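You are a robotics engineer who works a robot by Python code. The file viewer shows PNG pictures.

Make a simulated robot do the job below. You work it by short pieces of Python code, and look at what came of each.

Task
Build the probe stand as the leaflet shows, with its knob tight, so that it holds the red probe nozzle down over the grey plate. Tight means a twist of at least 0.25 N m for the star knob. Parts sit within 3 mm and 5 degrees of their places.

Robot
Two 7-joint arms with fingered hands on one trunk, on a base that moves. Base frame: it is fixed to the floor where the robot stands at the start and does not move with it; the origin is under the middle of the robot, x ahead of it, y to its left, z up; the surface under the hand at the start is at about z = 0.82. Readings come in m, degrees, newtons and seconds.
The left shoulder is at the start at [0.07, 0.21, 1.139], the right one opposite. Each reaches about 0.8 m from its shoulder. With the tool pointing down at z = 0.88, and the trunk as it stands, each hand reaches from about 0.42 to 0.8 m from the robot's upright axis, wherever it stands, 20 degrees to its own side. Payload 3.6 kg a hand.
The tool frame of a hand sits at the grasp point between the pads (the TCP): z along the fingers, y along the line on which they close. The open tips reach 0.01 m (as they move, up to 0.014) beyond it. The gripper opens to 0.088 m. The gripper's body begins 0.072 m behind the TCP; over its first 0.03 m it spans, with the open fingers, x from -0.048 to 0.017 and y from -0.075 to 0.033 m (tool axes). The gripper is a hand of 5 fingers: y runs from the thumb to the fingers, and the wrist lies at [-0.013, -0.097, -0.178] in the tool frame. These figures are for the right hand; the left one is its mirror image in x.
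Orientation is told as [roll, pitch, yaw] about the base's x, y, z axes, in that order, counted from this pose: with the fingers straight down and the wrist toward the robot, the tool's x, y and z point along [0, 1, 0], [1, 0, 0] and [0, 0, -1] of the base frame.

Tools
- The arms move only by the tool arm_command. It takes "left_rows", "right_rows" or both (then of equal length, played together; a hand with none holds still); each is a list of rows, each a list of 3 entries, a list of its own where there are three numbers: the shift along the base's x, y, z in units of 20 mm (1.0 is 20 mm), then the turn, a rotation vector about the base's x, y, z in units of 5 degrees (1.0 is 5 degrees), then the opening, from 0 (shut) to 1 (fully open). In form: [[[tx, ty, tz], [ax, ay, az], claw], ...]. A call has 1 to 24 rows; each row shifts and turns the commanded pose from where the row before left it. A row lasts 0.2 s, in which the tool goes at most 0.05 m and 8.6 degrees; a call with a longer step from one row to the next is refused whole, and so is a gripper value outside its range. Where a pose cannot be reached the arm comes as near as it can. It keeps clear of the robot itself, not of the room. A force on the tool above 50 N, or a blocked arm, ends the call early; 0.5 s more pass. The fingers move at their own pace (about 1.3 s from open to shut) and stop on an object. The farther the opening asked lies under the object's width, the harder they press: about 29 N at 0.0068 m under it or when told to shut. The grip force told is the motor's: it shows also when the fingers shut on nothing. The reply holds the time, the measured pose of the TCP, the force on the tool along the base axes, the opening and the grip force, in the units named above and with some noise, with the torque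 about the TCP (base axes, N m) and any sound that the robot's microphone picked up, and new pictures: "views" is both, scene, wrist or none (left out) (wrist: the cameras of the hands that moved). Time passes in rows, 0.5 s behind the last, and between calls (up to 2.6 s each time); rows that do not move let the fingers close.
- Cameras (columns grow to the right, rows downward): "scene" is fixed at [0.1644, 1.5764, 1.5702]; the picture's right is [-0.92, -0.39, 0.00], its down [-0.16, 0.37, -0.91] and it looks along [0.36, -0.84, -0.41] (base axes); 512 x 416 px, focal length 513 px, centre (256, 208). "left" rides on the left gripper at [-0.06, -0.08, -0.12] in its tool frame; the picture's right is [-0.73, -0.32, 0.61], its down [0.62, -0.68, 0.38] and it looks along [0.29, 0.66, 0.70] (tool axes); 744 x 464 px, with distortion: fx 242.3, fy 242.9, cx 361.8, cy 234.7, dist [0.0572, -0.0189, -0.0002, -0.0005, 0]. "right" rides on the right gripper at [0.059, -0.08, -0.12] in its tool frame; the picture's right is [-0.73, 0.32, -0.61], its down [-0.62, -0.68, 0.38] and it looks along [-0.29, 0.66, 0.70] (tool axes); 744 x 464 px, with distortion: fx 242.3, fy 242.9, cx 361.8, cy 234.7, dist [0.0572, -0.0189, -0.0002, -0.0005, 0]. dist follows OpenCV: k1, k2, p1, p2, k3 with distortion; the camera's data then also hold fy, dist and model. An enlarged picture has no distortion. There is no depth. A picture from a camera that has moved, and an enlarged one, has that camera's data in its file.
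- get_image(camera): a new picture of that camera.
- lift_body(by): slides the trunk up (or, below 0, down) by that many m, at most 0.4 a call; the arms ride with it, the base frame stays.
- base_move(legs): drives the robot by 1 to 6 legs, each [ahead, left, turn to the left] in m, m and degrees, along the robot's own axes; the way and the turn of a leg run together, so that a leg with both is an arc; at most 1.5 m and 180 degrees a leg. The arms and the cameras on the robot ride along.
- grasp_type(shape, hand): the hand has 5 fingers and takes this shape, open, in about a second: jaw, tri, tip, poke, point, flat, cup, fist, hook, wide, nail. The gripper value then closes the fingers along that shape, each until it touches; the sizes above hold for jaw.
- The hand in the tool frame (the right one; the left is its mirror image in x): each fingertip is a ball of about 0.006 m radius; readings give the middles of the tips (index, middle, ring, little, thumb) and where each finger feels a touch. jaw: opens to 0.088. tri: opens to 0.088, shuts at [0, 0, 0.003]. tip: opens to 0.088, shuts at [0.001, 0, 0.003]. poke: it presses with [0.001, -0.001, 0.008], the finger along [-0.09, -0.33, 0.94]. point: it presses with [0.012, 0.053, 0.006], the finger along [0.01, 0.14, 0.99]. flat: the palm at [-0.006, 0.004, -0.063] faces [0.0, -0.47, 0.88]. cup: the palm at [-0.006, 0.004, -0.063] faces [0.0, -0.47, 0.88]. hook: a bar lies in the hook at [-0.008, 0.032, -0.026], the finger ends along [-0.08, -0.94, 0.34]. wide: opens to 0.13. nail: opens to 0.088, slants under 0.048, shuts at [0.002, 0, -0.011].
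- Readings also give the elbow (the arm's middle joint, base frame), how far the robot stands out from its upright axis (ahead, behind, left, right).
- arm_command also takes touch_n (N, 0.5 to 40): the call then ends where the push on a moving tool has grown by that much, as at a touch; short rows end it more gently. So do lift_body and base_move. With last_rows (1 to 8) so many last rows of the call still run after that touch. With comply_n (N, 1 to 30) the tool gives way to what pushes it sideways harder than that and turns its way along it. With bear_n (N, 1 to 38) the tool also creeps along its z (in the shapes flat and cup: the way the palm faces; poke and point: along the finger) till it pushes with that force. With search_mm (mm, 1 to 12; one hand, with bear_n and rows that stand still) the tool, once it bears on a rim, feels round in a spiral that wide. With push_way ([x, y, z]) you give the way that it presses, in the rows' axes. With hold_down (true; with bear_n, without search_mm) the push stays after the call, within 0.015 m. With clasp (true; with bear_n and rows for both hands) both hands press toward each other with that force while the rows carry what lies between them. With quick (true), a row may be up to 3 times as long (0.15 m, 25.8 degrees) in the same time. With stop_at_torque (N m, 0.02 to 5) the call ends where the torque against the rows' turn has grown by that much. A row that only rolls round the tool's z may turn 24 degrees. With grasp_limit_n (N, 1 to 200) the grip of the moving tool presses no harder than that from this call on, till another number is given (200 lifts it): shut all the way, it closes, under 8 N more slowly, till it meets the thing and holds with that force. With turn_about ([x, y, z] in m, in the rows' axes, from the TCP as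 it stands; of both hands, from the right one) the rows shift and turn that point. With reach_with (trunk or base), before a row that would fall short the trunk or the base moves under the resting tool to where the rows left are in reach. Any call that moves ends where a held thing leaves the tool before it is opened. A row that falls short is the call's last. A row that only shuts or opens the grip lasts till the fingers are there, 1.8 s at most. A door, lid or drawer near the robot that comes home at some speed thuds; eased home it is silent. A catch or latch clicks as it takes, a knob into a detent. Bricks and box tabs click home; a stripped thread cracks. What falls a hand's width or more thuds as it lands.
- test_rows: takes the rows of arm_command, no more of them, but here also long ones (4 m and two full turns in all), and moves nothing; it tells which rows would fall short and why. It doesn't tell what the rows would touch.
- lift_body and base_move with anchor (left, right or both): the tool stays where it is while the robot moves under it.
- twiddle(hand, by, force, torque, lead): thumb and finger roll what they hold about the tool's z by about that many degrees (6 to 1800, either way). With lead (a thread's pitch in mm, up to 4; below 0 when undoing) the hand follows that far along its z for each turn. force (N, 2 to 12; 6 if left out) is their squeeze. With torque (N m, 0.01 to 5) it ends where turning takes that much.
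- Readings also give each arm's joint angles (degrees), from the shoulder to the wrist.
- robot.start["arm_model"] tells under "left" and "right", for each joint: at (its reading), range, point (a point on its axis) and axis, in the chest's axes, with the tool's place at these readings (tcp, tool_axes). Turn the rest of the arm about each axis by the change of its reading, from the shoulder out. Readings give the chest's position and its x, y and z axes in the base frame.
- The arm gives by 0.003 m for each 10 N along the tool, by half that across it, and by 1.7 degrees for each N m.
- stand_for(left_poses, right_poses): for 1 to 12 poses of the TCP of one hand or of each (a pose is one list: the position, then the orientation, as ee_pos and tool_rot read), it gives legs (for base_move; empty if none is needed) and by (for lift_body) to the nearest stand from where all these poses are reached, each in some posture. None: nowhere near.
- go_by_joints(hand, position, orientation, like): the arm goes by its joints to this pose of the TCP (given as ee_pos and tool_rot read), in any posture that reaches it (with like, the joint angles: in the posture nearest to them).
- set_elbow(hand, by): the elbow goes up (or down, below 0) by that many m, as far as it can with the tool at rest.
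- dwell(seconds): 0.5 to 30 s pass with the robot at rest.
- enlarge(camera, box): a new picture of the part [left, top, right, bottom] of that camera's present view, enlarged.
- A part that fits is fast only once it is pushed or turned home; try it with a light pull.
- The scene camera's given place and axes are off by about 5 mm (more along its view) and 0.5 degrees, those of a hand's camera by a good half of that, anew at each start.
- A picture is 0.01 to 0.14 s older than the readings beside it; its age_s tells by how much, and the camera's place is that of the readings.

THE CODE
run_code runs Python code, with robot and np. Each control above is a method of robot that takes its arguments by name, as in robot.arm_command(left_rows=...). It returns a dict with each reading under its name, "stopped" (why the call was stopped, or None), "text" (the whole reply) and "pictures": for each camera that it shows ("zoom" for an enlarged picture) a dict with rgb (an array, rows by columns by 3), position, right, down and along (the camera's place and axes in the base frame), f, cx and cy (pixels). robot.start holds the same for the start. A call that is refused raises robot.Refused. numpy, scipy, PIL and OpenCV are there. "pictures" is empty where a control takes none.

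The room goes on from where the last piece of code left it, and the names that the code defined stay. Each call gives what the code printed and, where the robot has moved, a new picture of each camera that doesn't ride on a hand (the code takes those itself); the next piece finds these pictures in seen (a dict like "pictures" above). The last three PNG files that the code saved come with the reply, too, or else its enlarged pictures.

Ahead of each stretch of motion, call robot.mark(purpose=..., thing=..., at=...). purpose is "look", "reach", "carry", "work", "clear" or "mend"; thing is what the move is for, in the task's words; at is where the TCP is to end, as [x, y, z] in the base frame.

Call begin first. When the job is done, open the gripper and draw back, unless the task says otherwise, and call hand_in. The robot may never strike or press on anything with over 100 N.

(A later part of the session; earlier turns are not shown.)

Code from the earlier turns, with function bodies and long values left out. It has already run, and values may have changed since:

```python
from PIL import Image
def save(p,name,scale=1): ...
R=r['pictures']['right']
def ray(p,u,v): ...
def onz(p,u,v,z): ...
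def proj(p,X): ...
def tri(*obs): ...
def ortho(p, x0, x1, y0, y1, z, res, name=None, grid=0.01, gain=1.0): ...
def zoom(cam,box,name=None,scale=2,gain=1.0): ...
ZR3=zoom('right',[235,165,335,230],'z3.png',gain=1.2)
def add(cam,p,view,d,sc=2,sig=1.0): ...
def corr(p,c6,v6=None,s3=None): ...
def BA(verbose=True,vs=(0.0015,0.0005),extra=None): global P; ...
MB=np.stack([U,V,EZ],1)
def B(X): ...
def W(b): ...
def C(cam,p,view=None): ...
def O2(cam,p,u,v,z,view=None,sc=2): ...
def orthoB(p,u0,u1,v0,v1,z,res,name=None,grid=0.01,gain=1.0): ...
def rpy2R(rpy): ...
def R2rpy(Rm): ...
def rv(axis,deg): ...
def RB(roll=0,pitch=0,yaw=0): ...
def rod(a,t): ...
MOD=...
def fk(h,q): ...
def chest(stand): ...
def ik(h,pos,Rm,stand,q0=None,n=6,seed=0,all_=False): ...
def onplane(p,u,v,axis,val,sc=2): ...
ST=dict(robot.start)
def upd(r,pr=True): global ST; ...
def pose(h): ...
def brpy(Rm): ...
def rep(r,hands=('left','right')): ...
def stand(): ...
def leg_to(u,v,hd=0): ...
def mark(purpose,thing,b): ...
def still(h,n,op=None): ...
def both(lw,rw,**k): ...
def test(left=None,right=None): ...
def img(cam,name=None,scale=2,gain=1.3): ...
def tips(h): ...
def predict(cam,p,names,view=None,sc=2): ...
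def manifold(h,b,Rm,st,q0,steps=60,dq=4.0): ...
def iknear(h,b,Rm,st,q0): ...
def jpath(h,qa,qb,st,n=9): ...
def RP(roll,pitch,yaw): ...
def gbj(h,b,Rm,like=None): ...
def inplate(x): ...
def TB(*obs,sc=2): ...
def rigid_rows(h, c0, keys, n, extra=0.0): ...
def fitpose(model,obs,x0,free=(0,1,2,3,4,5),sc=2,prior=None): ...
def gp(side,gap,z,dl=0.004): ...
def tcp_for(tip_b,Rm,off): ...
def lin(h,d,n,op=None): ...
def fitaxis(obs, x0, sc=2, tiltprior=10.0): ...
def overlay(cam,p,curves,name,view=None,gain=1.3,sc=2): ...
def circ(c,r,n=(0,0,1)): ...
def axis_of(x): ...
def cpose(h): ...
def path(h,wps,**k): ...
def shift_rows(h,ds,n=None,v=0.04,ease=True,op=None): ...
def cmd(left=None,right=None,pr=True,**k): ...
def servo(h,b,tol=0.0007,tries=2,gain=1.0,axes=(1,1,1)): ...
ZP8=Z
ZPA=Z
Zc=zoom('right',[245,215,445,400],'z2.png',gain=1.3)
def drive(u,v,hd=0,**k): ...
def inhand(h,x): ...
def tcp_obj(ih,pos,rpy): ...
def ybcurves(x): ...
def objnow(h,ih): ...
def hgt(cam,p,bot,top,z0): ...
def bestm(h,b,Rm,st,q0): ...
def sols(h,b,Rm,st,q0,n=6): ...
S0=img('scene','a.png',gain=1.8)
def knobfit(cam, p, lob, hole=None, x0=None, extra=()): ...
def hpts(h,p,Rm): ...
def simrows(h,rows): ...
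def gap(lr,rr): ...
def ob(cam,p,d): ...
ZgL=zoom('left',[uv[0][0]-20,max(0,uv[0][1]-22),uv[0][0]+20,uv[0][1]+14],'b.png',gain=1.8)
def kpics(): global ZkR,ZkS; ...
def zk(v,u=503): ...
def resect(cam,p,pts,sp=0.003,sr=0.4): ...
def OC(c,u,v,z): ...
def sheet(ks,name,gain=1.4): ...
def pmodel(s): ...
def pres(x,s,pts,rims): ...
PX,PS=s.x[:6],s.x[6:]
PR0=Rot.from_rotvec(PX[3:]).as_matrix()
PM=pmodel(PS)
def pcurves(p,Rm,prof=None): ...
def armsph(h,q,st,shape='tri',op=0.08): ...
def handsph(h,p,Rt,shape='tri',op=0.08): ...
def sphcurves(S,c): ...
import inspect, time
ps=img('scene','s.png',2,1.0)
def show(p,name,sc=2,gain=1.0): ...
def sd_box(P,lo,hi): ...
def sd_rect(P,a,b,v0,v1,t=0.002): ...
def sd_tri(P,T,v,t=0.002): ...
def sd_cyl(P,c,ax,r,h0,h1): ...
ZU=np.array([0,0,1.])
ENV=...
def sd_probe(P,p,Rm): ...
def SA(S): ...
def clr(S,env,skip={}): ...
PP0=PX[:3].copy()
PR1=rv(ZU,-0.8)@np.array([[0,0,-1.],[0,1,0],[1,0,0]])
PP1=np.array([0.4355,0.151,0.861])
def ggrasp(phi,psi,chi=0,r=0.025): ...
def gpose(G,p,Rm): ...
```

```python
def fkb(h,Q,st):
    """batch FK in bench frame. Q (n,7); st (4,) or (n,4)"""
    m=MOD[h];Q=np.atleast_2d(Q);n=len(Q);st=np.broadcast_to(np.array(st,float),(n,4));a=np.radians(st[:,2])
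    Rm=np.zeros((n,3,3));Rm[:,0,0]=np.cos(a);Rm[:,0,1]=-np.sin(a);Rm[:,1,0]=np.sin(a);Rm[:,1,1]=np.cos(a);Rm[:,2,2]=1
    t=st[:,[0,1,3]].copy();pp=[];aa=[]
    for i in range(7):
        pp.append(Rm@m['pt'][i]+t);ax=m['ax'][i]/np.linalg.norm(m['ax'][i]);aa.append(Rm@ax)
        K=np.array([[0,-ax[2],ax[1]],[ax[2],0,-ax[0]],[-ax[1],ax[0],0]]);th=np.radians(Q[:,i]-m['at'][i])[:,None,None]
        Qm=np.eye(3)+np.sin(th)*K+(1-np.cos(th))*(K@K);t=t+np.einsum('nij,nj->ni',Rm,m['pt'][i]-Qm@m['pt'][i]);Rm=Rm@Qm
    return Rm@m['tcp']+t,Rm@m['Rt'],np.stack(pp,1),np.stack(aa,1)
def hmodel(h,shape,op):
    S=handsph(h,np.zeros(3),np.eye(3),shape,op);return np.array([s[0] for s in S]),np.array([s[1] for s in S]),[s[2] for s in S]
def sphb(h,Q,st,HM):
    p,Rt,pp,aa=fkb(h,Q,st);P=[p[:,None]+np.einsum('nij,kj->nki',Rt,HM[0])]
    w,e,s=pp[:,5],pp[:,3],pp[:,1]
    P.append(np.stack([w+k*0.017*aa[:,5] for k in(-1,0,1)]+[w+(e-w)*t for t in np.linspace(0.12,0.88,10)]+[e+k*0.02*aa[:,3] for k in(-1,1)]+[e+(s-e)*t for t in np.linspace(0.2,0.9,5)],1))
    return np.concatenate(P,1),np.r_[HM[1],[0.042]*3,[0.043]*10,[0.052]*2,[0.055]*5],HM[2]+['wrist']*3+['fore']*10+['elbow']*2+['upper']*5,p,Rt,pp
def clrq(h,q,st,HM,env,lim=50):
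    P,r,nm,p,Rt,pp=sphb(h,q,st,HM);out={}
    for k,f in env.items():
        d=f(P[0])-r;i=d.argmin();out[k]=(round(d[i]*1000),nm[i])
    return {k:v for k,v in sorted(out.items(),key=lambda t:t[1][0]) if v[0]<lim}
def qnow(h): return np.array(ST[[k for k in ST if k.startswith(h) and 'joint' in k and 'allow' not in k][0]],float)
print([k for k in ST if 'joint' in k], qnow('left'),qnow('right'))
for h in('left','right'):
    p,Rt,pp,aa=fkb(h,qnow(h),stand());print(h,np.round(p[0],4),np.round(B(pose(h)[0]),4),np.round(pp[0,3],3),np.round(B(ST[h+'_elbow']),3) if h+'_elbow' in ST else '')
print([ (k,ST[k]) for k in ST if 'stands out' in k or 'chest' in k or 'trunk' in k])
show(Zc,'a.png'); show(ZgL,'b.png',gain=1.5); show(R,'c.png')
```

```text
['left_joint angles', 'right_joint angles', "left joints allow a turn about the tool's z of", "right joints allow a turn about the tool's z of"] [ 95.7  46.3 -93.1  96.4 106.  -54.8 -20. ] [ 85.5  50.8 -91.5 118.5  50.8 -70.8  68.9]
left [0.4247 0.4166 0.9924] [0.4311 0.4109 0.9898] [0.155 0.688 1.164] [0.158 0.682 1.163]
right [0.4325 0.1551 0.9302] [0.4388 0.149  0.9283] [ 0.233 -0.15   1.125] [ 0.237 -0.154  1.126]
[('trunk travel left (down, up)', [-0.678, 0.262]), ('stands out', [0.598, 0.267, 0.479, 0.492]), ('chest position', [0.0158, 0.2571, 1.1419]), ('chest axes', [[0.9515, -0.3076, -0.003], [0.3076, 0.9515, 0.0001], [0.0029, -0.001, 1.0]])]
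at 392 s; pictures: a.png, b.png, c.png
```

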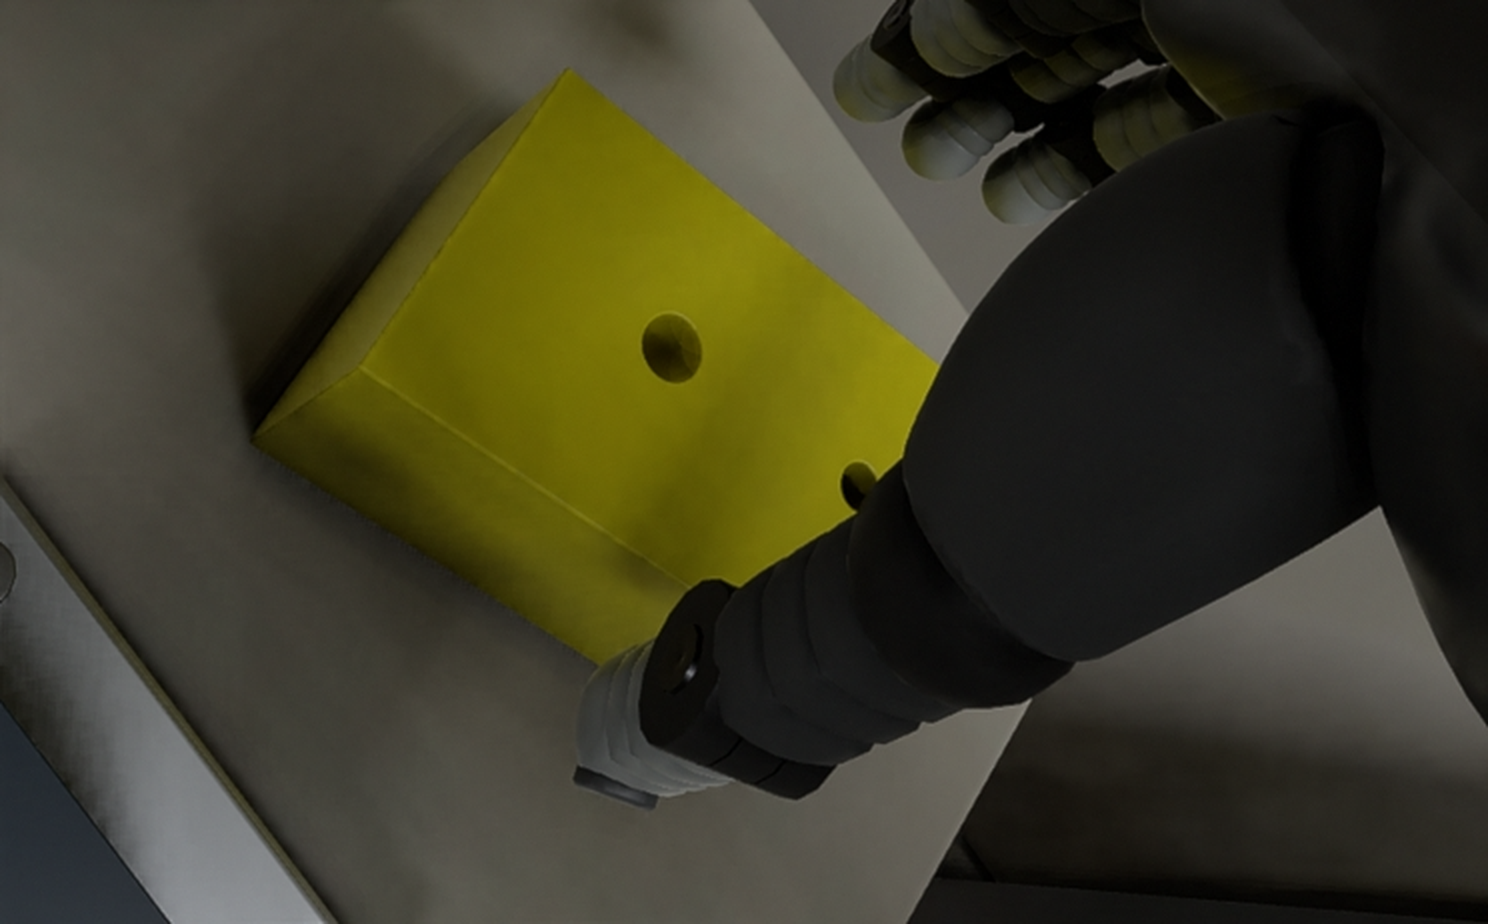

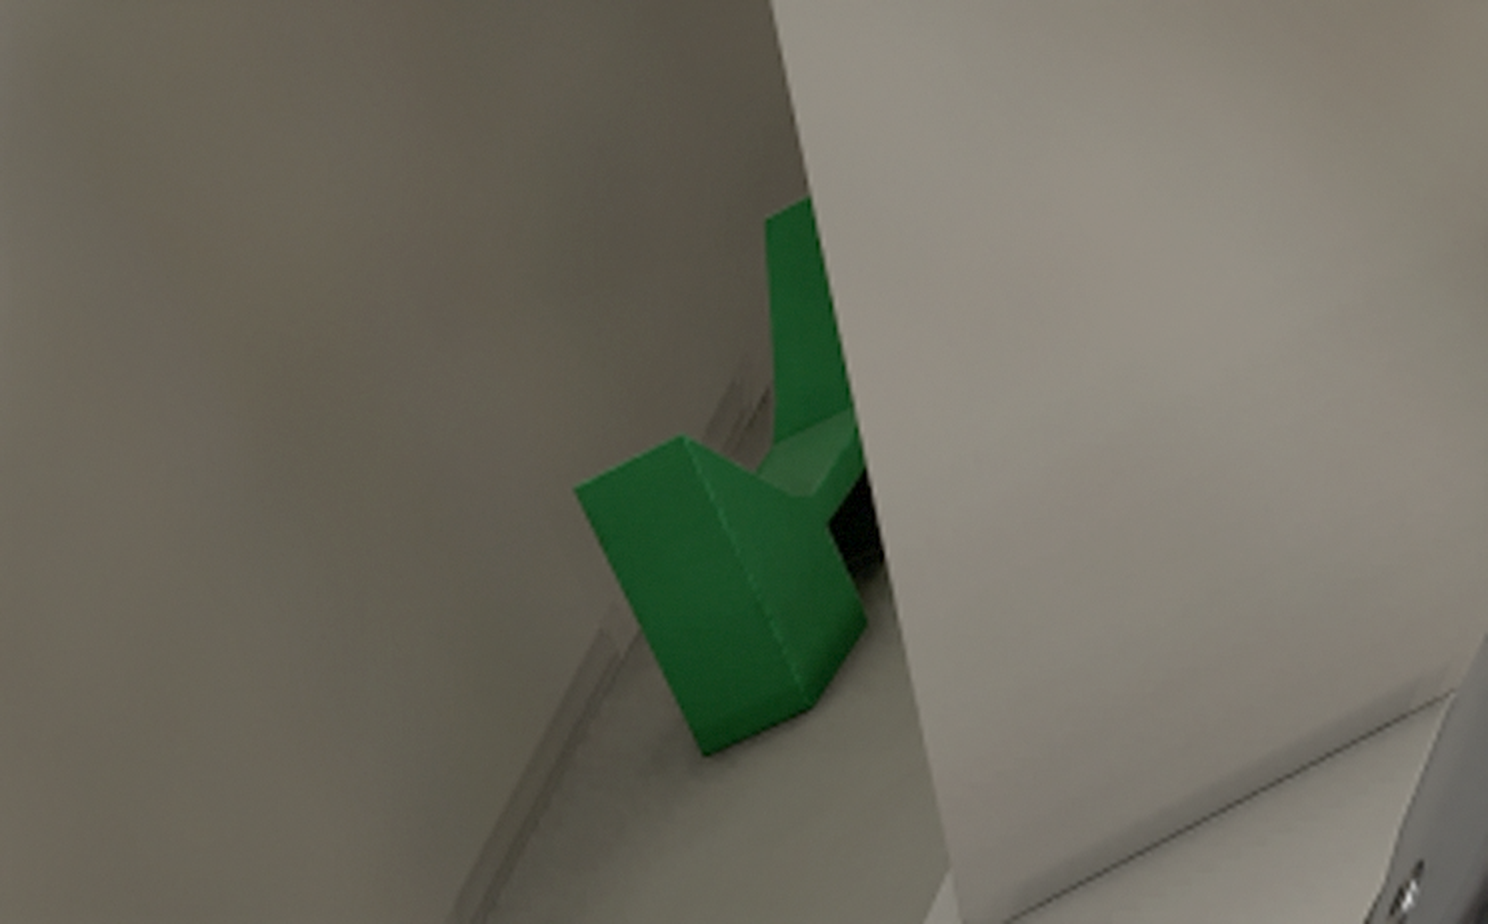

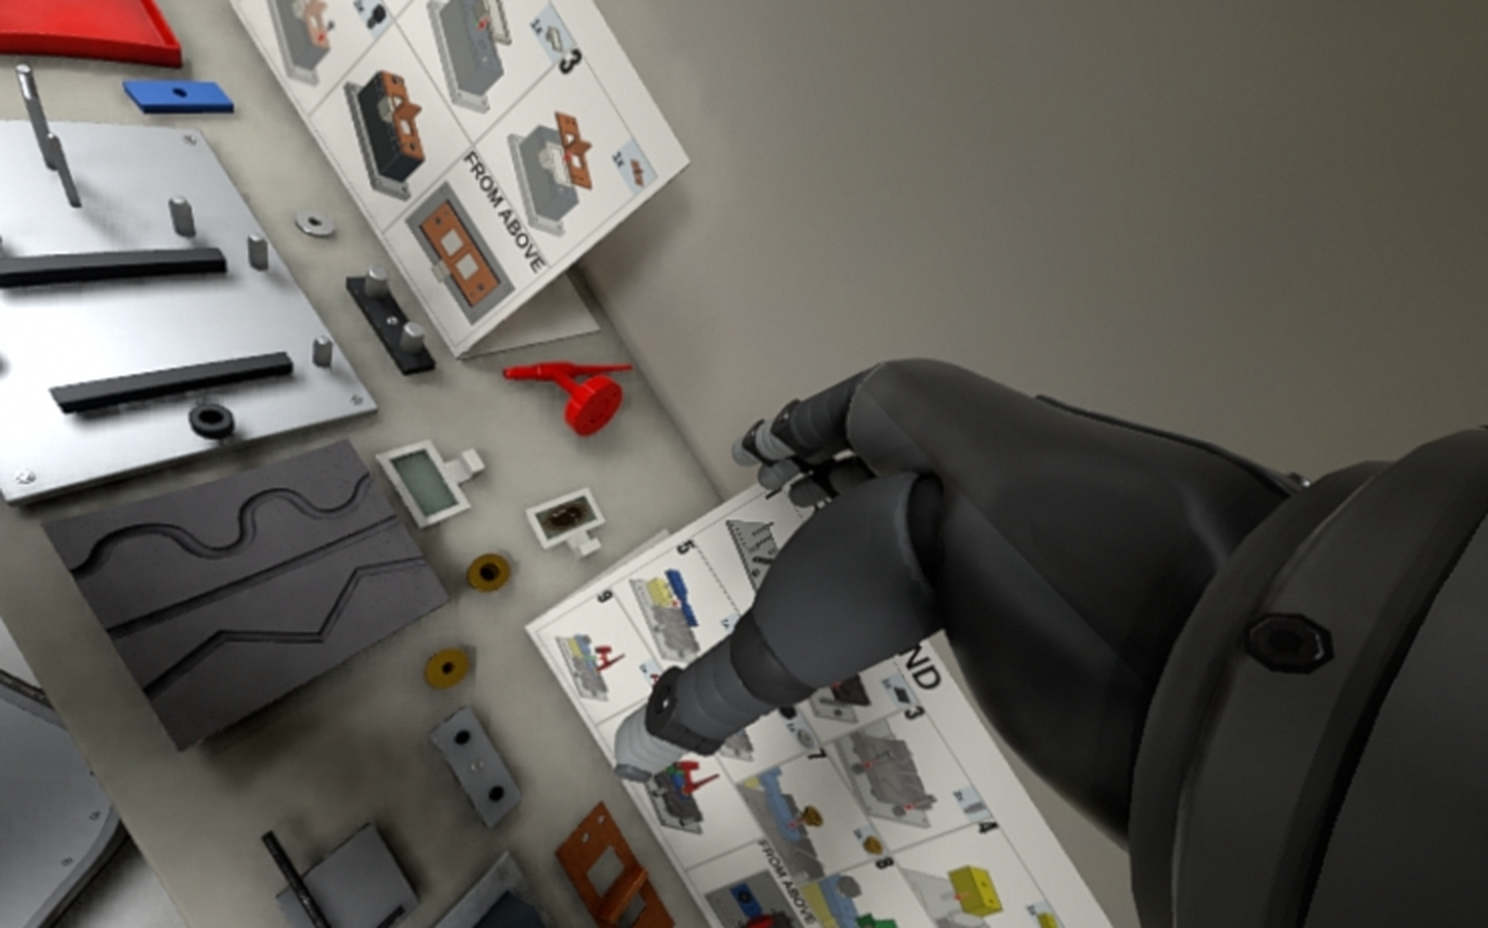

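```python
HL=hmodel('left','tip',0.085)
GC=np.array([0.795,-0.405,0.8235]); GY=np.array([-0.17,-0.985,0]); GY/=np.linalg.norm(GY)
envG={k:ENV[k] for k in('wall','laserleaf','probeleaf','brace')}
envG['probe']=lambda P:sd_probe(P,PP0,PR0)
def lsq(fun,x0,it=60,eps=None,lam=1e-2,verbose=False):
    x=np.array(x0,float);n=len(x);eps=np.full(n,1e-4) if eps is None else eps
    f=fun(x[None])[0];c=f@f
    for k in range(it):
        J=((fun(x[None]+np.diag(eps))-f)/eps[:,None]).T;A=J.T@J;g=J.T@f;ok=False
        for t in range(12):
            dx=-np.linalg.solve(A+lam*np.eye(n),g);f2=fun((x+dx)[None])[0];c2=f2@f2
            if c2<c: ok=True;break
            lam*=4
        if not ok: break
        imp=c-c2;x=x+dx;f=f2;c=c2;lam/=3
        if imp<1e-6*c: break
    return x,c
def gstat(X):
    # X: u,v,hd(rad),z,q(7 rad)
    st=X[:,:4].copy();st[:,2]=np.degrees(st[:,2]);Q=np.degrees(X[:,4:]);P,r,nm,p,Rt,pp=sphb('left',Q,st,HL);n=len(X);lo,hi=MOD['left']['rng'].T
    o=[(p+0.003*Rt[:,:,2]-GC-[0,0,0.019])*1000,(Rt[:,:,1]-GY)*300]
    for k,f in envG.items(): o.append(np.maximum(0,(0.06 if k!='wall' else 0.045)-(f(P.reshape(-1,3)).reshape(n,-1)-r))*100)
    o.append(np.maximum(0,25-np.minimum(Q-lo,hi-Q))*0.1); o.append(np.maximum(0,45-Q[:,3:4])*0.1)
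    o.append(np.maximum(0,st[:,:1]-0.10)*300);o.append(np.maximum(0,st[:,3:]-1.36)*100);o.append((st[:,3:]-1.14)*3);o.append((st[:,2:3]+20)*0.02)
    return np.concatenate(o,1)
for hd0,q0 in((-45,qnow('left')),(-30,[60,40,-60,60,60,-30,0]),(-60,[60,70,-60,60,100,-30,-40])):
    x,c=lsq(gstat,np.r_[0.1,-0.12,np.radians(hd0),1.14,np.radians(q0)],it=200)
    st=x[:4].copy();st[2]=np.degrees(st[2]);q=np.degrees(x[4:]);p,Rt,pp,aa=fkb('left',q,st)
    print(round(c,1),np.round(st,3),np.round(q),'z_t',np.round(Rt[0,:,2],2),'wrist',np.round(pp[0,5],3),'elbow',np.round(pp[0,3],3),clrq('left',q,st,HL,envG,80))
```

```text
2.2 [  0.1    -0.517 -46.994   0.816] [ 123.  122. -123.  103.   43.   45.  -86.] z_t [ 0.64 -0.11  0.76] wrist [ 0.685 -0.288  0.714] elbow [ 0.425 -0.155  0.725] {'wall': (36, 'tip'), 'brace': (58, 'wrist'), 'probeleaf': (60, 'fore')}
286.3 [  0.11   -0.26  -73.729   1.294] [  51.   86. -112.   69.  200.  -25. -136.] z_t [ 0.21 -0.03 -0.98] wrist [ 0.783 -0.306  1.024] elbow [ 0.633 -0.209  1.256] {'probeleaf': (2, 'fore'), 'wall': (11, 'wrist'), 'brace': (18, 'cam')}
218.1 [  0.11   -0.307 -81.801   1.307] [  37.   90. -122.   66.   60.   40.   14.] z_t [ 0.24 -0.04 -0.97] wrist [ 0.777 -0.305  1.022] elbow [ 0.633 -0.303  1.277] {'probeleaf': (3, 'fore'), 'wall': (11, 'wrist'), 'brace': (15, 'cam')}
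at 392 s; pictures: none, as the robot has not moved
```

```python
P0=robot.start['pictures']['scene']
def boxc(lo,hi,st):
    Rz=rv(ZU,st[2]);o=np.array([st[0],st[1],0]);cv=[]
    for z in(lo[2],hi[2]): cv.append((np.array([[lo[0],lo[1],z],[hi[0],lo[1],z],[hi[0],hi[1],z],[lo[0],hi[1],z],[lo[0],lo[1],z]])@Rz.T+o,(0,255,0)))
    for x in(lo[0],hi[0]):
        for y in(lo[1],hi[1]): cv.append((np.array([[x,y,lo[2]],[x,y,hi[2]]])@Rz.T+o,(0,255,0)))
    return cv
st0=(0,0,24.25,1.139)
overlay('scene',P0,[(np.array([[0,0,0],[0,0,1.5]]),(255,0,0))]+boxc([-0.267,-0.22,0],[0.23,0.22,0.2],st0),'a.png',gain=1.8)
st=stand()
overlay('scene',ps,[(np.array([[st[0],st[1],0],[st[0],st[1],1.5]]),(255,0,0))]+boxc([-0.267,-0.22,0],[0.23,0.22,0.2],st),'b.png',gain=1.8)
show(S0,'c.png',gain=1.8)
```

```text
at 392 s; pictures: a.png, b.png, c.png
```

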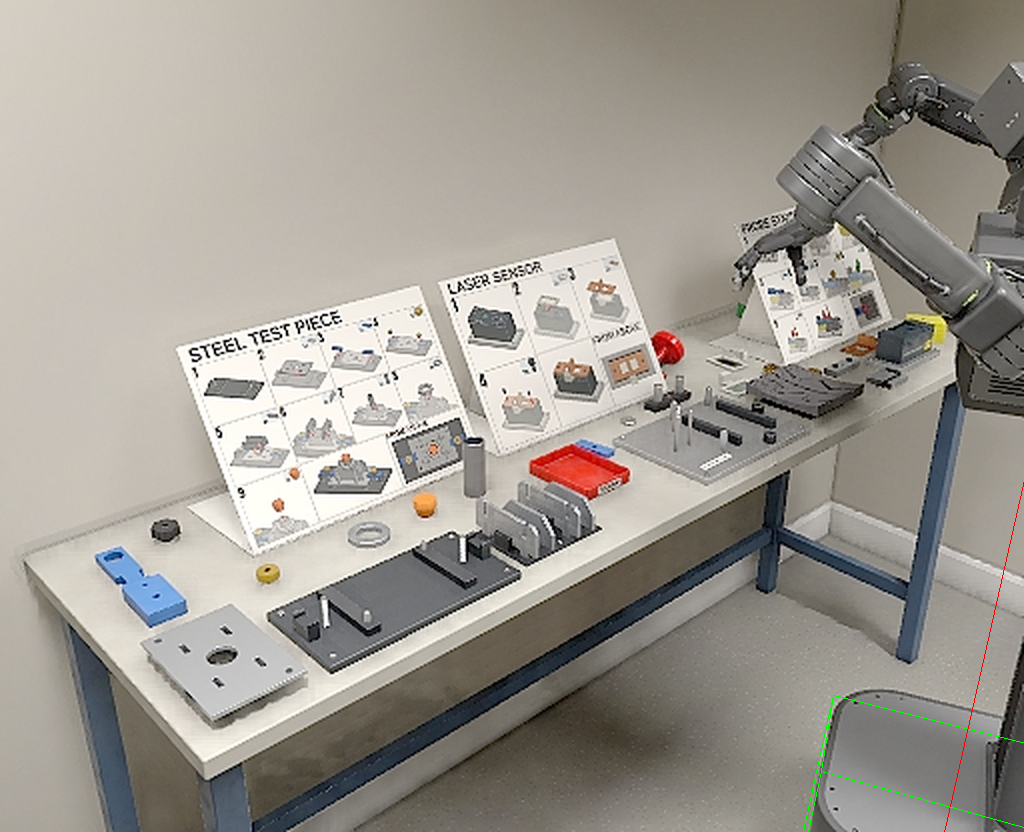

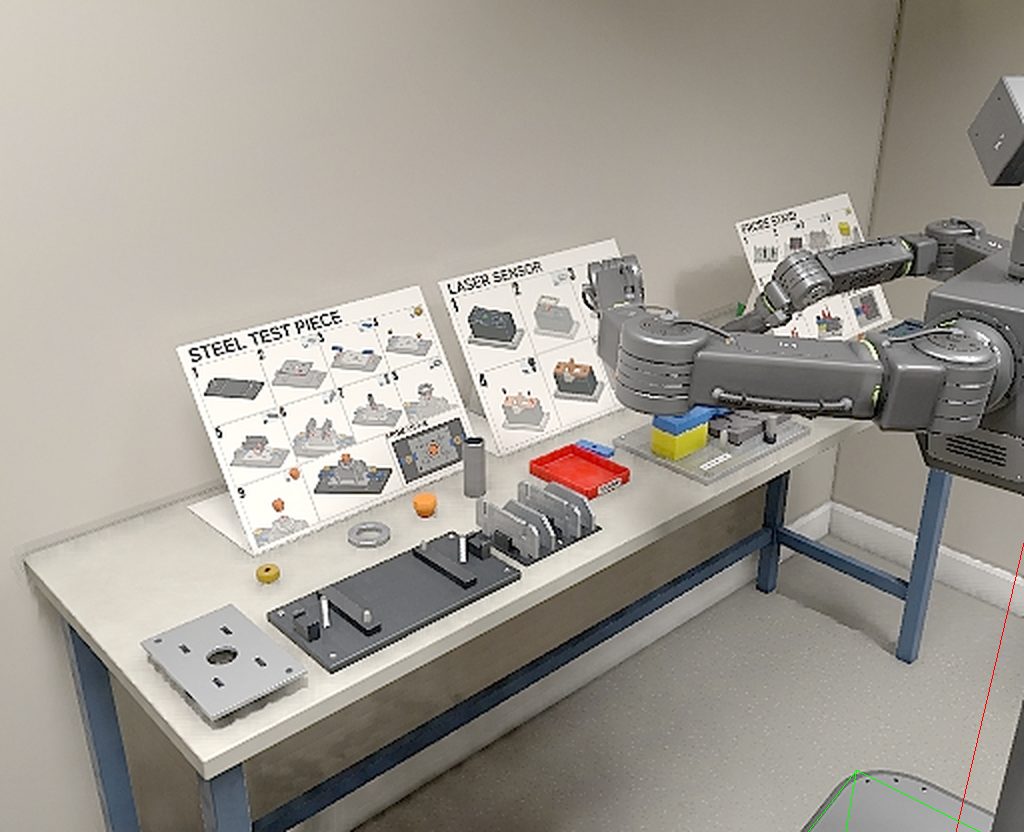

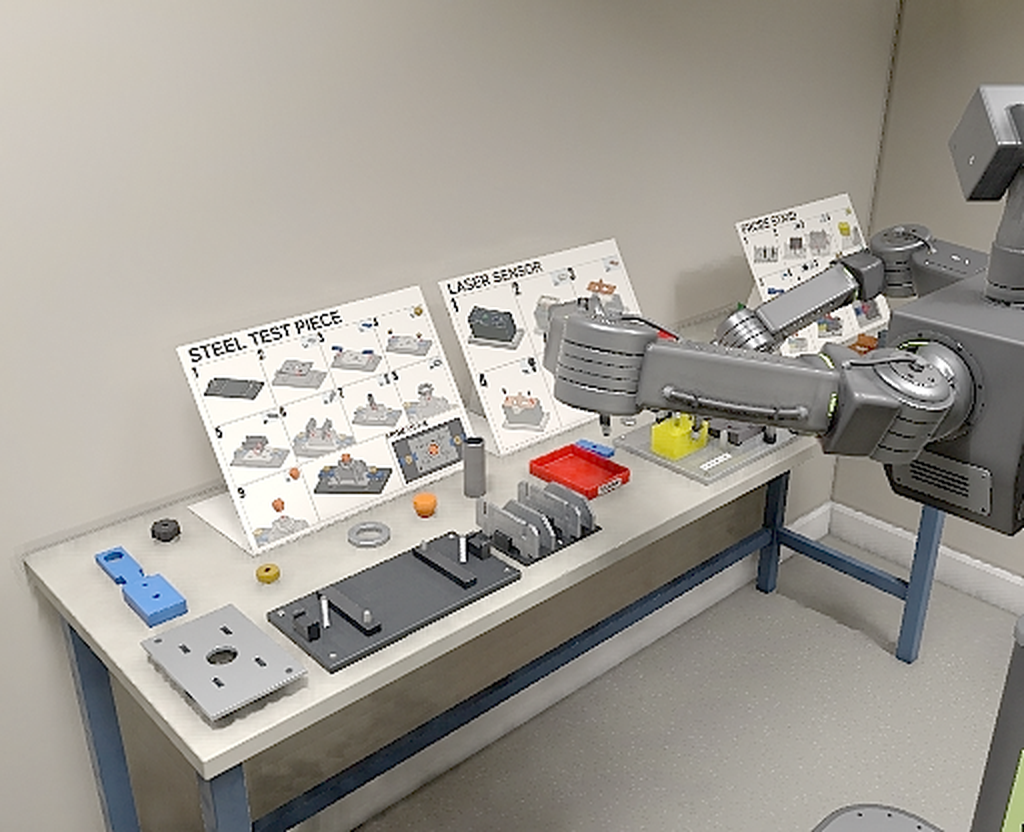

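```python
def rob(b,st): return np.round(rv(ZU,-st[2])@(np.array(b)-[st[0],st[1],0]),3)
for z in(0.2,0.25,0.3):
    print(z,[rob(O2('scene',P0,u,v,z),st0).tolist() for u,v in((1001,714),(988,745),(987,830),(997,770),(995,830),(860,690),(818,800))])
# chest side plane y=0.135
for u,v in((930,292),(920,452),(1022,492),(1022,300)):
    o,d=ray(C('scene',ps),u/2,v/2); o=rv(ZU,-st[2])@(B(o)-[st[0],st[1],0]); d=rv(ZU,-st[2])@B(d); print('chest',np.round(o+d*(0.135-o[1])/d[1],3))
for u,v in((985,810),(1022,600)):
    o,d=ray(C('scene',ps),u/2,v/2); o=rv(ZU,-st[2])@(B(o)-[st[0],st[1],0]); d=rv(ZU,-st[2])@B(d); print('col',[np.round(o+d*(y-o[1])/d[1],3) for y in(-0.1,-0.06,0.06,0.1)])
print(np.round(O2('scene',ps,520,665,0.25),3),np.round(O2('scene',ps,520,665,0.2),3),np.round(O2('scene',ps,850,572,0.22),3), np.round(O2('scene',ps,905,660,0.0),3),np.round(O2('scene',ps,765,590,0.0),3))
envG['table']=lambda P:P[:,2]-0.8235+0.05
def gstat(X,umax=0.2):
    st=X[:,:4].copy();st[:,2]=np.degrees(st[:,2]);Q=np.degrees(X[:,4:]);P,r,nm,p,Rt,pp=sphb('left',Q,st,HL);n=len(X);lo,hi=MOD['left']['rng'].T
    o=[(p+0.003*Rt[:,:,2]-GC-[0,0,0.019])*1000,(Rt[:,:,1]-GY)*300]
    for k,f in envG.items(): o.append(np.maximum(0,(0.06 if k!='wall' else 0.045)-(f(P.reshape(-1,3)).reshape(n,-1)-r))*100)
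    o.append(np.maximum(0,25-np.minimum(Q-lo,hi-Q))*0.2); o.append(np.maximum(0,45-Q[:,3:4])*0.1)
    o.append(np.maximum(0,st[:,:1]-umax)*1000);o.append(np.maximum(0,st[:,3:]-1.36)*100);o.append(np.maximum(0,1.13-st[:,3:])*300);o.append((st[:,3:]-1.14)*3);o.append((st[:,2:3]+20)*0.02)
    return np.concatenate(o,1)
for um in(0.16,0.2,0.24):
  for hd0,q0 in((-45,qnow('left')),(-45,[60,40,-90,60,60,-30,0]),(-60,[60,70,-120,60,60,30,0])):
    q0,_=iknear('left',GC+[0,0,0.02],RP(0,0,-100),(um,-0.1,hd0,1.14),q0)
    x,c=lsq(lambda X:gstat(X,um),np.r_[um,-0.1,np.radians(hd0),1.14,np.radians(q0)],it=200)
    s_=x[:4].copy();s_[2]=np.degrees(s_[2]);q=np.degrees(x[4:]);p,Rt,pp,aa=fkb('left',q,s_)
    print(um,round(c,1),np.round(s_,3),np.round(q),'z_t',np.round(Rt[0,:,2],2),'wrist',np.round(pp[0,5],3),'elbow',np.round(pp[0,3],3),clrq('left',q,s_,HL,envG,80))
```

```text
0.2 [[-0.082, -0.292, 0.2], [-0.059, -0.187, 0.2], [-0.059, 0.04, 0.2], [-0.075, -0.122, 0.2], [-0.072, 0.034, 0.2], [0.183, -0.258, 0.2], [0.217, 0.084, 0.2]]
0.25 [[-0.073, -0.224, 0.25], [-0.051, -0.123, 0.25], [-0.051, 0.096, 0.25], [-0.066, -0.06, 0.25], [-0.063, 0.09, 0.25], [0.182, -0.191, 0.25], [0.215, 0.138, 0.25]]
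0.3 [[-0.064, -0.156, 0.3], [-0.043, -0.059, 0.3], [-0.043, 0.151, 0.3], [-0.057, 0.001, 0.3], [-0.055, 0.146, 0.3], [0.181, -0.124, 0.3], [0.213, 0.193, 0.3]]
chest [0.127 0.135 1.221]
chest [0.106 0.135 1.024]
chest [-0.013  0.135  1.012]
chest [0.029 0.135 1.232]
col [array([-0.013, -0.1  ,  0.354]), array([-0.02 , -0.06 ,  0.389]), array([-0.041,  0.06 ,  0.494]), array([-0.048,  0.1  ,  0.529])]
col [array([ 0.006, -0.1  ,  0.736]), array([-0.002, -0.06 ,  0.76 ]), array([-0.025,  0.06 ,  0.832]), array([-0.032,  0.1  ,  0.856])]
[0.754 0.343 0.25 ] [0.802 0.299 0.2  ] [ 0.509 -0.51   0.22 ] [ 0.371 -0.585  0.   ] [ 0.78  -0.587  0.   ]
0.16 145.9 [  0.161  -0.028 -71.804   1.127] [ 32.  67. -31.  82.  74. -50. -31.] z_t [ 0.27 -0.05 -0.96] wrist [ 0.773 -0.303  1.019] elbow [ 0.675 -0.027  1.027] {'brace': (11, 'cam'), 'wall': (14, 'wrist'), 'probeleaf': (23, 'fore'), 'table': (62, 'tip'), 'probe': (69, 'elbow'), 'laserleaf': (73, 'elbow')}
0.16 145.9 [  0.161  -0.028 -71.795   1.127] [ 32.  67. -31.  82.  74. -50. -30.] z_t [ 0.27 -0.05 -0.96] wrist [ 0.773 -0.303  1.019] elbow [ 0.675 -0.027  1.027] {'brace': (11, 'cam'), 'wall': (14, 'wrist'), 'probeleaf': (23, 'fore'), 'table': (62, 'tip'), 'probe': (69, 'elbow'), 'laserleaf': (73, 'elbow')}
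0.16 140.5 [  0.161  -0.299 -81.844   1.328] [  36.   90. -122.   78.   75.   36.   -5.] z_t [ 0.26 -0.04 -0.96] wrist [ 0.774 -0.304  1.021] elbow [ 0.684 -0.295  1.299] {'wall': (12, 'wrist'), 'brace': (13, 'cam'), 'probeleaf': (18, 'fore'), 'table': (62, 'tip')}
0.2 96.2 [  0.2    -0.019 -71.242   1.129] [ 33.  67. -35.  90.  66. -50. -19.] z_t [ 0.29 -0.05 -0.96] wrist [ 0.77  -0.303  1.019] elbow [ 0.714 -0.016  1.026] {'brace': (10, 'cam'), 'wall': (17, 'wrist'), 'probeleaf': (39, 'fore'), 'laserleaf': (51, 'elbow'), 'probe': (60, 'elbow'), 'table': (62, 'tip')}
0.2 96.3 [  0.2    -0.023 -70.479   1.129] [ 34.  66. -36.  90.  66. -50. -19.] z_t [ 0.29 -0.05 -0.96] wrist [ 0.77  -0.303  1.019] elbow [ 0.714 -0.016  1.027] {'brace': (10, 'cam'), 'wall': (17, 'wrist'), 'probeleaf': (39, 'fore'), 'laserleaf': (51, 'elbow'), 'probe': (60, 'elbow'), 'table': (62, 'tip')}
0.2 114.0 [  0.201  -0.136 -75.074   1.292] [  70.   81. -124.   89.  -34.   -5.   99.] z_t [ 0.29 -0.05 -0.96] wrist [ 0.77  -0.303  1.02 ] elbow [ 0.728 -0.131  1.252] {'brace': (11, 'cam'), 'wall': (22, 'curl'), 'probeleaf': (26, 'fore'), 'table': (62, 'tip')}
0.24 81.3 [  0.24   -0.065 -64.478   1.13 ] [ 35.  65. -42. 102.  57. -52. -10.] z_t [ 0.32 -0.05 -0.95] wrist [ 0.765 -0.303  1.018] elbow [ 0.749 -0.011  1.024] {'brace': (9, 'cam'), 'wall': (21, 'wrist'), 'laserleaf': (44, 'elbow'), 'probeleaf': (47, 'wrist'), 'probe': (59, 'elbow'), 'table': (62, 'tip')}
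0.24 81.3 [  0.24   -0.065 -64.472   1.13 ] [ 35.  65. -42. 102.  57. -52. -10.] z_t [ 0.32 -0.05 -0.95] wrist [ 0.765 -0.303  1.018] elbow [ 0.749 -0.011  1.024] {'brace': (9, 'cam'), 'wall': (21, 'wrist'), 'laserleaf': (44, 'elbow'), 'probeleaf': (47, 'wrist'), 'probe': (59, 'elbow'), 'table': (62, 'tip')}
0.24 91.1 [  0.24   -0.204 -62.015   1.337] [  64.   68. -122.   90.  -35.  -13.   94.] z_t [ 0.31 -0.05 -0.95] wrist [ 0.766 -0.303  1.018] elbow [ 0.757 -0.141  1.262] {'brace': (9, 'cam'), 'wall': (24, 'curl'), 'probeleaf': (33, 'fore'), 'table': (62, 'tip')}
at 392 s; pictures: none, as the robot has not moved
```

```python
def colu(st):
    a=np.radians(st[:,2]);return np.max([st[:,0]+x*np.cos(a)-y*np.sin(a) for x,y in((-0.045,0.12),(-0.25,0.12),(-0.045,-0.12))],0)[:,None]
DZ=np.linspace(0,0.2,9)
def gtraj(X,pitch=8,zh=0.93):
    # X: u,v,hd,z,q_grasp(7),q_hover(7)
    st=X[:,:4].copy();st[:,2]=np.degrees(st[:,2]);Qg=np.degrees(X[:,4:11]);Qh=np.degrees(X[:,11:]);n=len(X);lo,hi=MOD['left']['rng'].T;o=[]
    yy=GY*np.cos(np.radians(pitch))-ZU*np.sin(np.radians(pitch))
    for t in np.linspace(0,1,4):
        Q=Qg+(Qh-Qg)*t;P,r,nm,p,Rt,pp=sphb('left',Q,st,HL)
        if t==0: o+=[(p+0.003*Rt[:,:,2]-GC-[0,0,0.019])*3000,(Rt[:,:,1]-yy)*600]
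        if t==1: o+=[(p[:,2:]-zh)*1000];P=np.concatenate([P+[0,0,dz] for dz in DZ],1);r=np.tile(r,len(DZ))
        for k,f in envG.items():
            d=f(P.reshape(-1,3)).reshape(n,-1)-r; 
            o.append(np.sqrt(np.sum(np.exp(-np.clip(d,-0.03,1)/0.006)*(1 if k in('wall','brace','probeleaf') else 30),1,keepdims=True))*10)
            o.append(np.sqrt(np.sum(np.exp(-np.clip(d[:,-17:],-0.03,1)/0.012),1,keepdims=True))*4)
        if t in(0,1): o.append(np.maximum(0,28-np.minimum(Q-lo,hi-Q))*0.2)
    o.append((Qg-Qh)*0.03)
    o.append(np.maximum(0,colu(st)-0.265)*2000);o.append(np.maximum(0,st[:,3:]-1.19)*300);o.append(np.maximum(0,1.14-st[:,3:])*500);o.append((st[:,2:3]+20)*0.04)
    return np.concatenate(o,1)
res={}
for pitch in(0,8):
    q0=np.array([33,67,-35,90,66,-50,-19.]);s_=(0.2,-0.05,-55,1.14);q0,_=iknear('left',GC+[0,0,0.02],RP(0,0,-100),s_,q0);q1,_=iknear('left',GC+[-0.02,0,0.11],RP(0,0,-100),s_,q0)
    x,c=lsq(lambda X:gtraj(X,pitch),np.r_[0.2,-0.05,np.radians(-55),1.14,np.radians(q0),np.radians(q1)],it=300)
    s_=x[:4].copy();s_[2]=np.degrees(s_[2]);print(pitch,round(c,1),np.round(s_,3));res[pitch]=(s_,np.degrees(x[4:11]),np.degrees(x[11:]))
    for q,dzs in((np.degrees(x[4:11]),[0]),(np.degrees(x[4:11]+x[11:])/2,[0]),(np.degrees(x[11:]),[0,0.05,0.1,0.2])):
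        p,Rt,pp,aa=fkb('left',q,s_);print('  ',np.round(q),'tcp',np.round(p[0],3),'rpy',np.round(brpy(MB@Rt[0])),'wrist',np.round(pp[0,5],3),'elbow',np.round(pp[0,3],3))
        for dz in dzs: print('        ',dz,clrq('left',q,s_+[0,0,0,dz],HL,envG,70))
```

```text
0 85.9 [  0.247  -0.273 -28.447   1.14 ]
   [ 57.  49. -69. 102.  69. -50. -28.] tcp [ 0.794 -0.405  0.845] rpy [  18.    0. -100.] wrist [ 0.768 -0.302  1.018] elbow [ 0.679 -0.024  1.029]
         0 {'brace': (10, 'cam'), 'wall': (18, 'wrist'), 'probeleaf': (24, 'fore'), 'table': (62, 'tip'), 'laserleaf': (69, 'elbow'), 'probe': (69, 'elbow')}
   [ 49.  80. -67. 116. 103. -31. -40.] tcp [ 0.761 -0.265  0.868] rpy [  3. -12. -86.] wrist [ 0.755 -0.132  1.021] elbow [0.609 0.111 1.095]
         0 {'probeleaf': (29, 'cam'), 'wall': (35, 'wrist'), 'brace': (40, 'knuck'), 'laserleaf': (65, 'fore')}
   [ 40. 111. -66. 130. 137. -13. -52.] tcp [ 0.737 -0.155  0.93 ] rpy [ -4. -16. -61.] wrist [ 0.689 -0.019  1.072] elbow [0.508 0.163 1.213]
         0 {'wall': (59, 'curl'), 'laserleaf': (67, 'wrist')}
         0.05 {'probeleaf': (52, 'palm'), 'wall': (59, 'curl')}
         0.1 {'probeleaf': (43, 'knuck'), 'wall': (59, 'curl')}
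         0.2 {'wall': (59, 'curl')}
8 87.7 [  0.231  -0.241 -36.151   1.139]
   [ 58.  51. -68. 100.  65. -58. -24.] tcp [ 0.794 -0.405  0.845] rpy [  18.    8. -100.] wrist [ 0.763 -0.327  1.03 ] elbow [ 0.693 -0.043  1.037]
         0 {'probeleaf': (17, 'fore'), 'wall': (23, 'wrist'), 'brace': (23, 'cam'), 'table': (55, 'tip')}
   [ 47.  86. -68. 116.  98. -32. -36.] tcp [ 0.761 -0.256  0.859] rpy [  6.  -7. -90.] wrist [ 0.755 -0.138  1.025] elbow [0.625 0.109 1.113]
         0 {'probeleaf': (32, 'cam'), 'wall': (33, 'wrist'), 'brace': (35, 'knuck'), 'laserleaf': (65, 'fore')}
   [ 36. 120. -67. 133. 131.  -6. -49.] tcp [ 0.745 -0.136  0.93 ] rpy [  4. -13. -63.] wrist [ 0.684 -0.018  1.083] elbow [0.519 0.155 1.252]
         0 {'wall': (57, 'curl')}
         0.05 {'wall': (57, 'curl'), 'probeleaf': (59, 'palm')}
         0.1 {'probeleaf': (50, 'knuck'), 'wall': (57, 'curl')}
         0.2 {'wall': (57, 'curl')}
at 392 s; pictures: none, as the robot has not moved
```

```python
def clcost(P,r,n,w=10):
    o=[]
    for k,f in envG.items():
        d=f(P.reshape(-1,3)).reshape(n,-1)-r
        o.append(np.sqrt(np.sum(np.exp(-np.clip(d,-0.03,1)/0.006)*(1 if k in('wall','brace','probeleaf') else 30),1,keepdims=True))*w)
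        o.append(np.sqrt(np.sum(np.exp(-np.clip(d[:,-17:],-0.03,1)/0.012),1,keepdims=True))*w*0.4)
    return o
def gtraj2(X,pitch,mode,K):
    st=X[:,:4].copy();st[:,2]=np.degrees(st[:,2]);n=len(X);Qs=np.degrees(X[:,4:]).reshape(n,K,7);lo,hi=MOD['left']['rng'].T;o=[]
    yy=GY*np.cos(np.radians(pitch))-ZU*np.sin(np.radians(pitch));ps_=[]
    for i in range(K):
        for t in ((0,1/3,2/3) if i<K-1 else (0,)):
            Q=Qs[:,i] if t==0 else Qs[:,i]*(1-t)+Qs[:,i+1]*t
            P,r,nm,p,Rt,pp=sphb('left',Q,st,HL)
            if t==0: ps_.append(p);o.append(np.maximum(0,28-np.minimum(Q-lo,hi-Q))*0.2)
            if i==0 and t==0: o+=[(p+0.003*Rt[:,:,2]-GC-[0,0,0.019])*3000,(Rt[:,:,1]-yy)*600]
            if i==1 and t==0: o+=[(p-GC-[-0.004,0.003,0.06])*500]
            o+=clcost(P,r,n,6)
    if mode=='v':
        o+=[(p[:,2:]-0.93)*1000,(p[:,1:2]+0.39)*200]
        for dz in np.arange(0.015,0.21,0.015): o+=clcost(P+[0,0,dz],r,n,6)
    else:
        for i in range(2,K): o.append((ps_[i][:,1:2]-(-0.40+(i-1)*0.28/(K-2)))*300)
    o.append((np.diff(Qs,axis=1)*0.05).reshape(n,-1));o.append((np.diff(Qs[:,1:],n=2,axis=1)*0.1).reshape(n,-1))
    o.append(np.maximum(0,colu(st)-0.265)*2000);o.append(np.maximum(0,st[:,3:]-1.19)*300);o.append(np.maximum(0,1.14-st[:,3:])*500);o.append((st[:,2:3]+20)*0.04);o.append(np.maximum(0,-0.22-st[:,1:2])*500)
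    return np.concatenate(o,1)
t0=time.time()
for mode,K,pitch in(('v',3,5),('s',6,5)):
    s_=(0.225,-0.2,-40,1.14);q=np.array([58,51,-68,100,65,-58,-24.]);qs=[]
    for i in range(K):
        b=GC+([0,0,0.02] if i==0 else [-0.004,0,0.06] if i==1 else [-0.005,0,0.11] if mode=='v' else [-0.005,(i-1)*0.07,0.08]);q,_=iknear('left',b,RP(14,0,-100),s_,q);qs.append(q)
    x,c=lsq(lambda X:gtraj2(X,pitch,mode,K),np.r_[0.225,-0.2,np.radians(-40),1.14,np.radians(qs).ravel()],it=80)
    s_=x[:4].copy();s_[2]=np.degrees(s_[2]);Qs=np.degrees(x[4:]).reshape(K,7);print(mode,pitch,round(c,1),np.round(s_,3),time.time()-t0);res[mode]=(s_,Qs)
    for i,q in enumerate(Qs):
        p,Rt,pp,aa=fkb('left',q,s_);print('  ',np.round(q),'tcp',np.round(p[0],3),'rpy',np.round(brpy(MB@Rt[0])),'wrist',np.round(pp[0,5],3),'elbow',np.round(pp[0,3],3))
        print('        ',clrq('left',q,s_,HL,envG,60))
        if i<K-1: print('        mid',clrq('left',(q+Qs[i+1])/2,s_,HL,envG,60))
    if mode=='v':
        for dz in(0.02,0.04,0.06,0.08,0.12,0.16,0.2): print('        ',dz,clrq('left',q,s_+[0,0,0,dz],HL,envG,60))
```

```text
v 5 133.0 [  0.231  -0.157 -36.037   1.14 ] 21.929157495498657
   [ 65.  37. -73.  86.  66. -55. -23.] tcp [ 0.794 -0.405  0.845] rpy [  17.    5. -100.] wrist [ 0.768 -0.318  1.027] elbow [ 0.701 -0.033  1.037]
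         {'wall': (18, 'wrist'), 'brace': (19, 'cam'), 'probeleaf': (25, 'fore'), 'table': (58, 'tip')}
        mid {'brace': (12, 'cam'), 'wall': (18, 'wrist'), 'probeleaf': (20, 'fore')}
   [  86.   44. -100.   92.   92.  -36.  -54.] tcp [ 0.79  -0.402  0.884] rpy [  29.    4. -124.] wrist [ 0.775 -0.29   1.052] elbow [ 0.718 -0.01   1.117]
         {'wall': (11, 'wrist'), 'probeleaf': (22, 'fore'), 'brace': (22, 'cam'), 'laserleaf': (55, 'elbow')}
        mid {'wall': (19, 'wrist'), 'probeleaf': (20, 'wrist'), 'brace': (33, 'cam')}
   [ 106.   32. -117.   87.  107.  -53.  -62.] tcp [ 0.777 -0.389  0.93 ] rpy [  19.   25. -137.] wrist [ 0.759 -0.345  1.128] elbow [ 0.709 -0.067  1.204]
         {'probeleaf': (25, 'wrist'), 'wall': (27, 'wrist'), 'brace': (48, 'cam')}
         0.02 {'probeleaf': (20, 'cam'), 'wall': (27, 'wrist'), 'brace': (54, 'cam')}
         0.04 {'probeleaf': (20, 'cam'), 'wall': (27, 'wrist')}
         0.06 {'wall': (27, 'wrist'), 'probeleaf': (28, 'cam')}
         0.08 {'wall': (27, 'wrist'), 'probeleaf': (29, 'palm')}
         0.12 {'probeleaf': (25, 'knuck'), 'wall': (27, 'wrist')}
         0.16 {'wall': (27, 'wrist'), 'probeleaf': (32, 'fing')}
         0.2 {'wall': (27, 'wrist'), 'probeleaf': (47, 'fing')}
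s 5 100.8 [  0.217  -0.22  -42.455   1.14 ] 45.88408899307251
   [ 48.  56. -55.  99.  67. -58. -27.] tcp [ 0.794 -0.405  0.845] rpy [  16.    5. -100.] wrist [ 0.771 -0.319  1.028] elbow [ 0.687 -0.038  1.024]
         {'wall': (15, 'wrist'), 'brace': (21, 'cam'), 'probeleaf': (22, 'fore'), 'table': (58, 'tip')}
        mid {'brace': (8, 'cam'), 'wall': (16, 'wrist'), 'probeleaf': (22, 'fore')}
   [ 60.  69. -73. 106.  92. -32. -78.] tcp [ 0.79  -0.402  0.884] rpy [  42.    3. -132.] wrist [ 0.769 -0.263  1.03 ] elbow [0.686 0.013 1.079]
         {'wall': (15, 'tip'), 'probeleaf': (25, 'fore'), 'brace': (25, 'cam'), 'laserleaf': (45, 'elbow')}
        mid {'wall': (23, 'wrist'), 'brace': (29, 'cam'), 'probeleaf': (33, 'fore'), 'laserleaf': (42, 'elbow')}
   [ 52.  83. -72. 114. 108. -23. -74.] tcp [ 0.77 -0.33  0.88] rpy [  30.   -9. -118.] wrist [ 0.758 -0.185  1.022] elbow [0.655 0.075 1.108]
         {'brace': (31, 'palm'), 'wall': (32, 'wrist'), 'probeleaf': (35, 'wrist'), 'laserleaf': (58, 'elbow')}
        mid {'brace': (32, 'palm'), 'wall': (33, 'wrist'), 'probeleaf': (36, 'wrist')}
   [ 47.  96. -69. 118. 118. -21. -72.] tcp [ 0.776 -0.26   0.892] rpy [  23.  -10. -105.] wrist [ 0.755 -0.123  1.041] elbow [0.622 0.114 1.149]
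         {'wall': (37, 'wrist'), 'brace': (38, 'knuck'), 'probeleaf': (43, 'wrist')}
        mid {'wall': (40, 'wrist'), 'brace': (42, 'fing'), 'probeleaf': (56, 'wrist')}
   [ 41. 105. -67. 120. 124. -25. -71.] tcp [ 0.767 -0.19   0.888] rpy [ 15.  -4. -99.] wrist [ 0.75  -0.076  1.055] elbow [0.594 0.133 1.189]
         {'wall': (44, 'wrist'), 'brace': (45, 'fing')}
        mid {'wall': (44, 'wrist')}
   [ 36. 115. -65. 120. 127. -31. -71.] tcp [ 0.764 -0.12   0.898] rpy [ 11.   4. -95.] wrist [ 0.749 -0.035  1.081] elbow [0.567 0.139 1.232]
         {'wall': (46, 'wrist'), 'probe': (55, 'tip')}
at 392 s; pictures: none, as the robot has not moved
```

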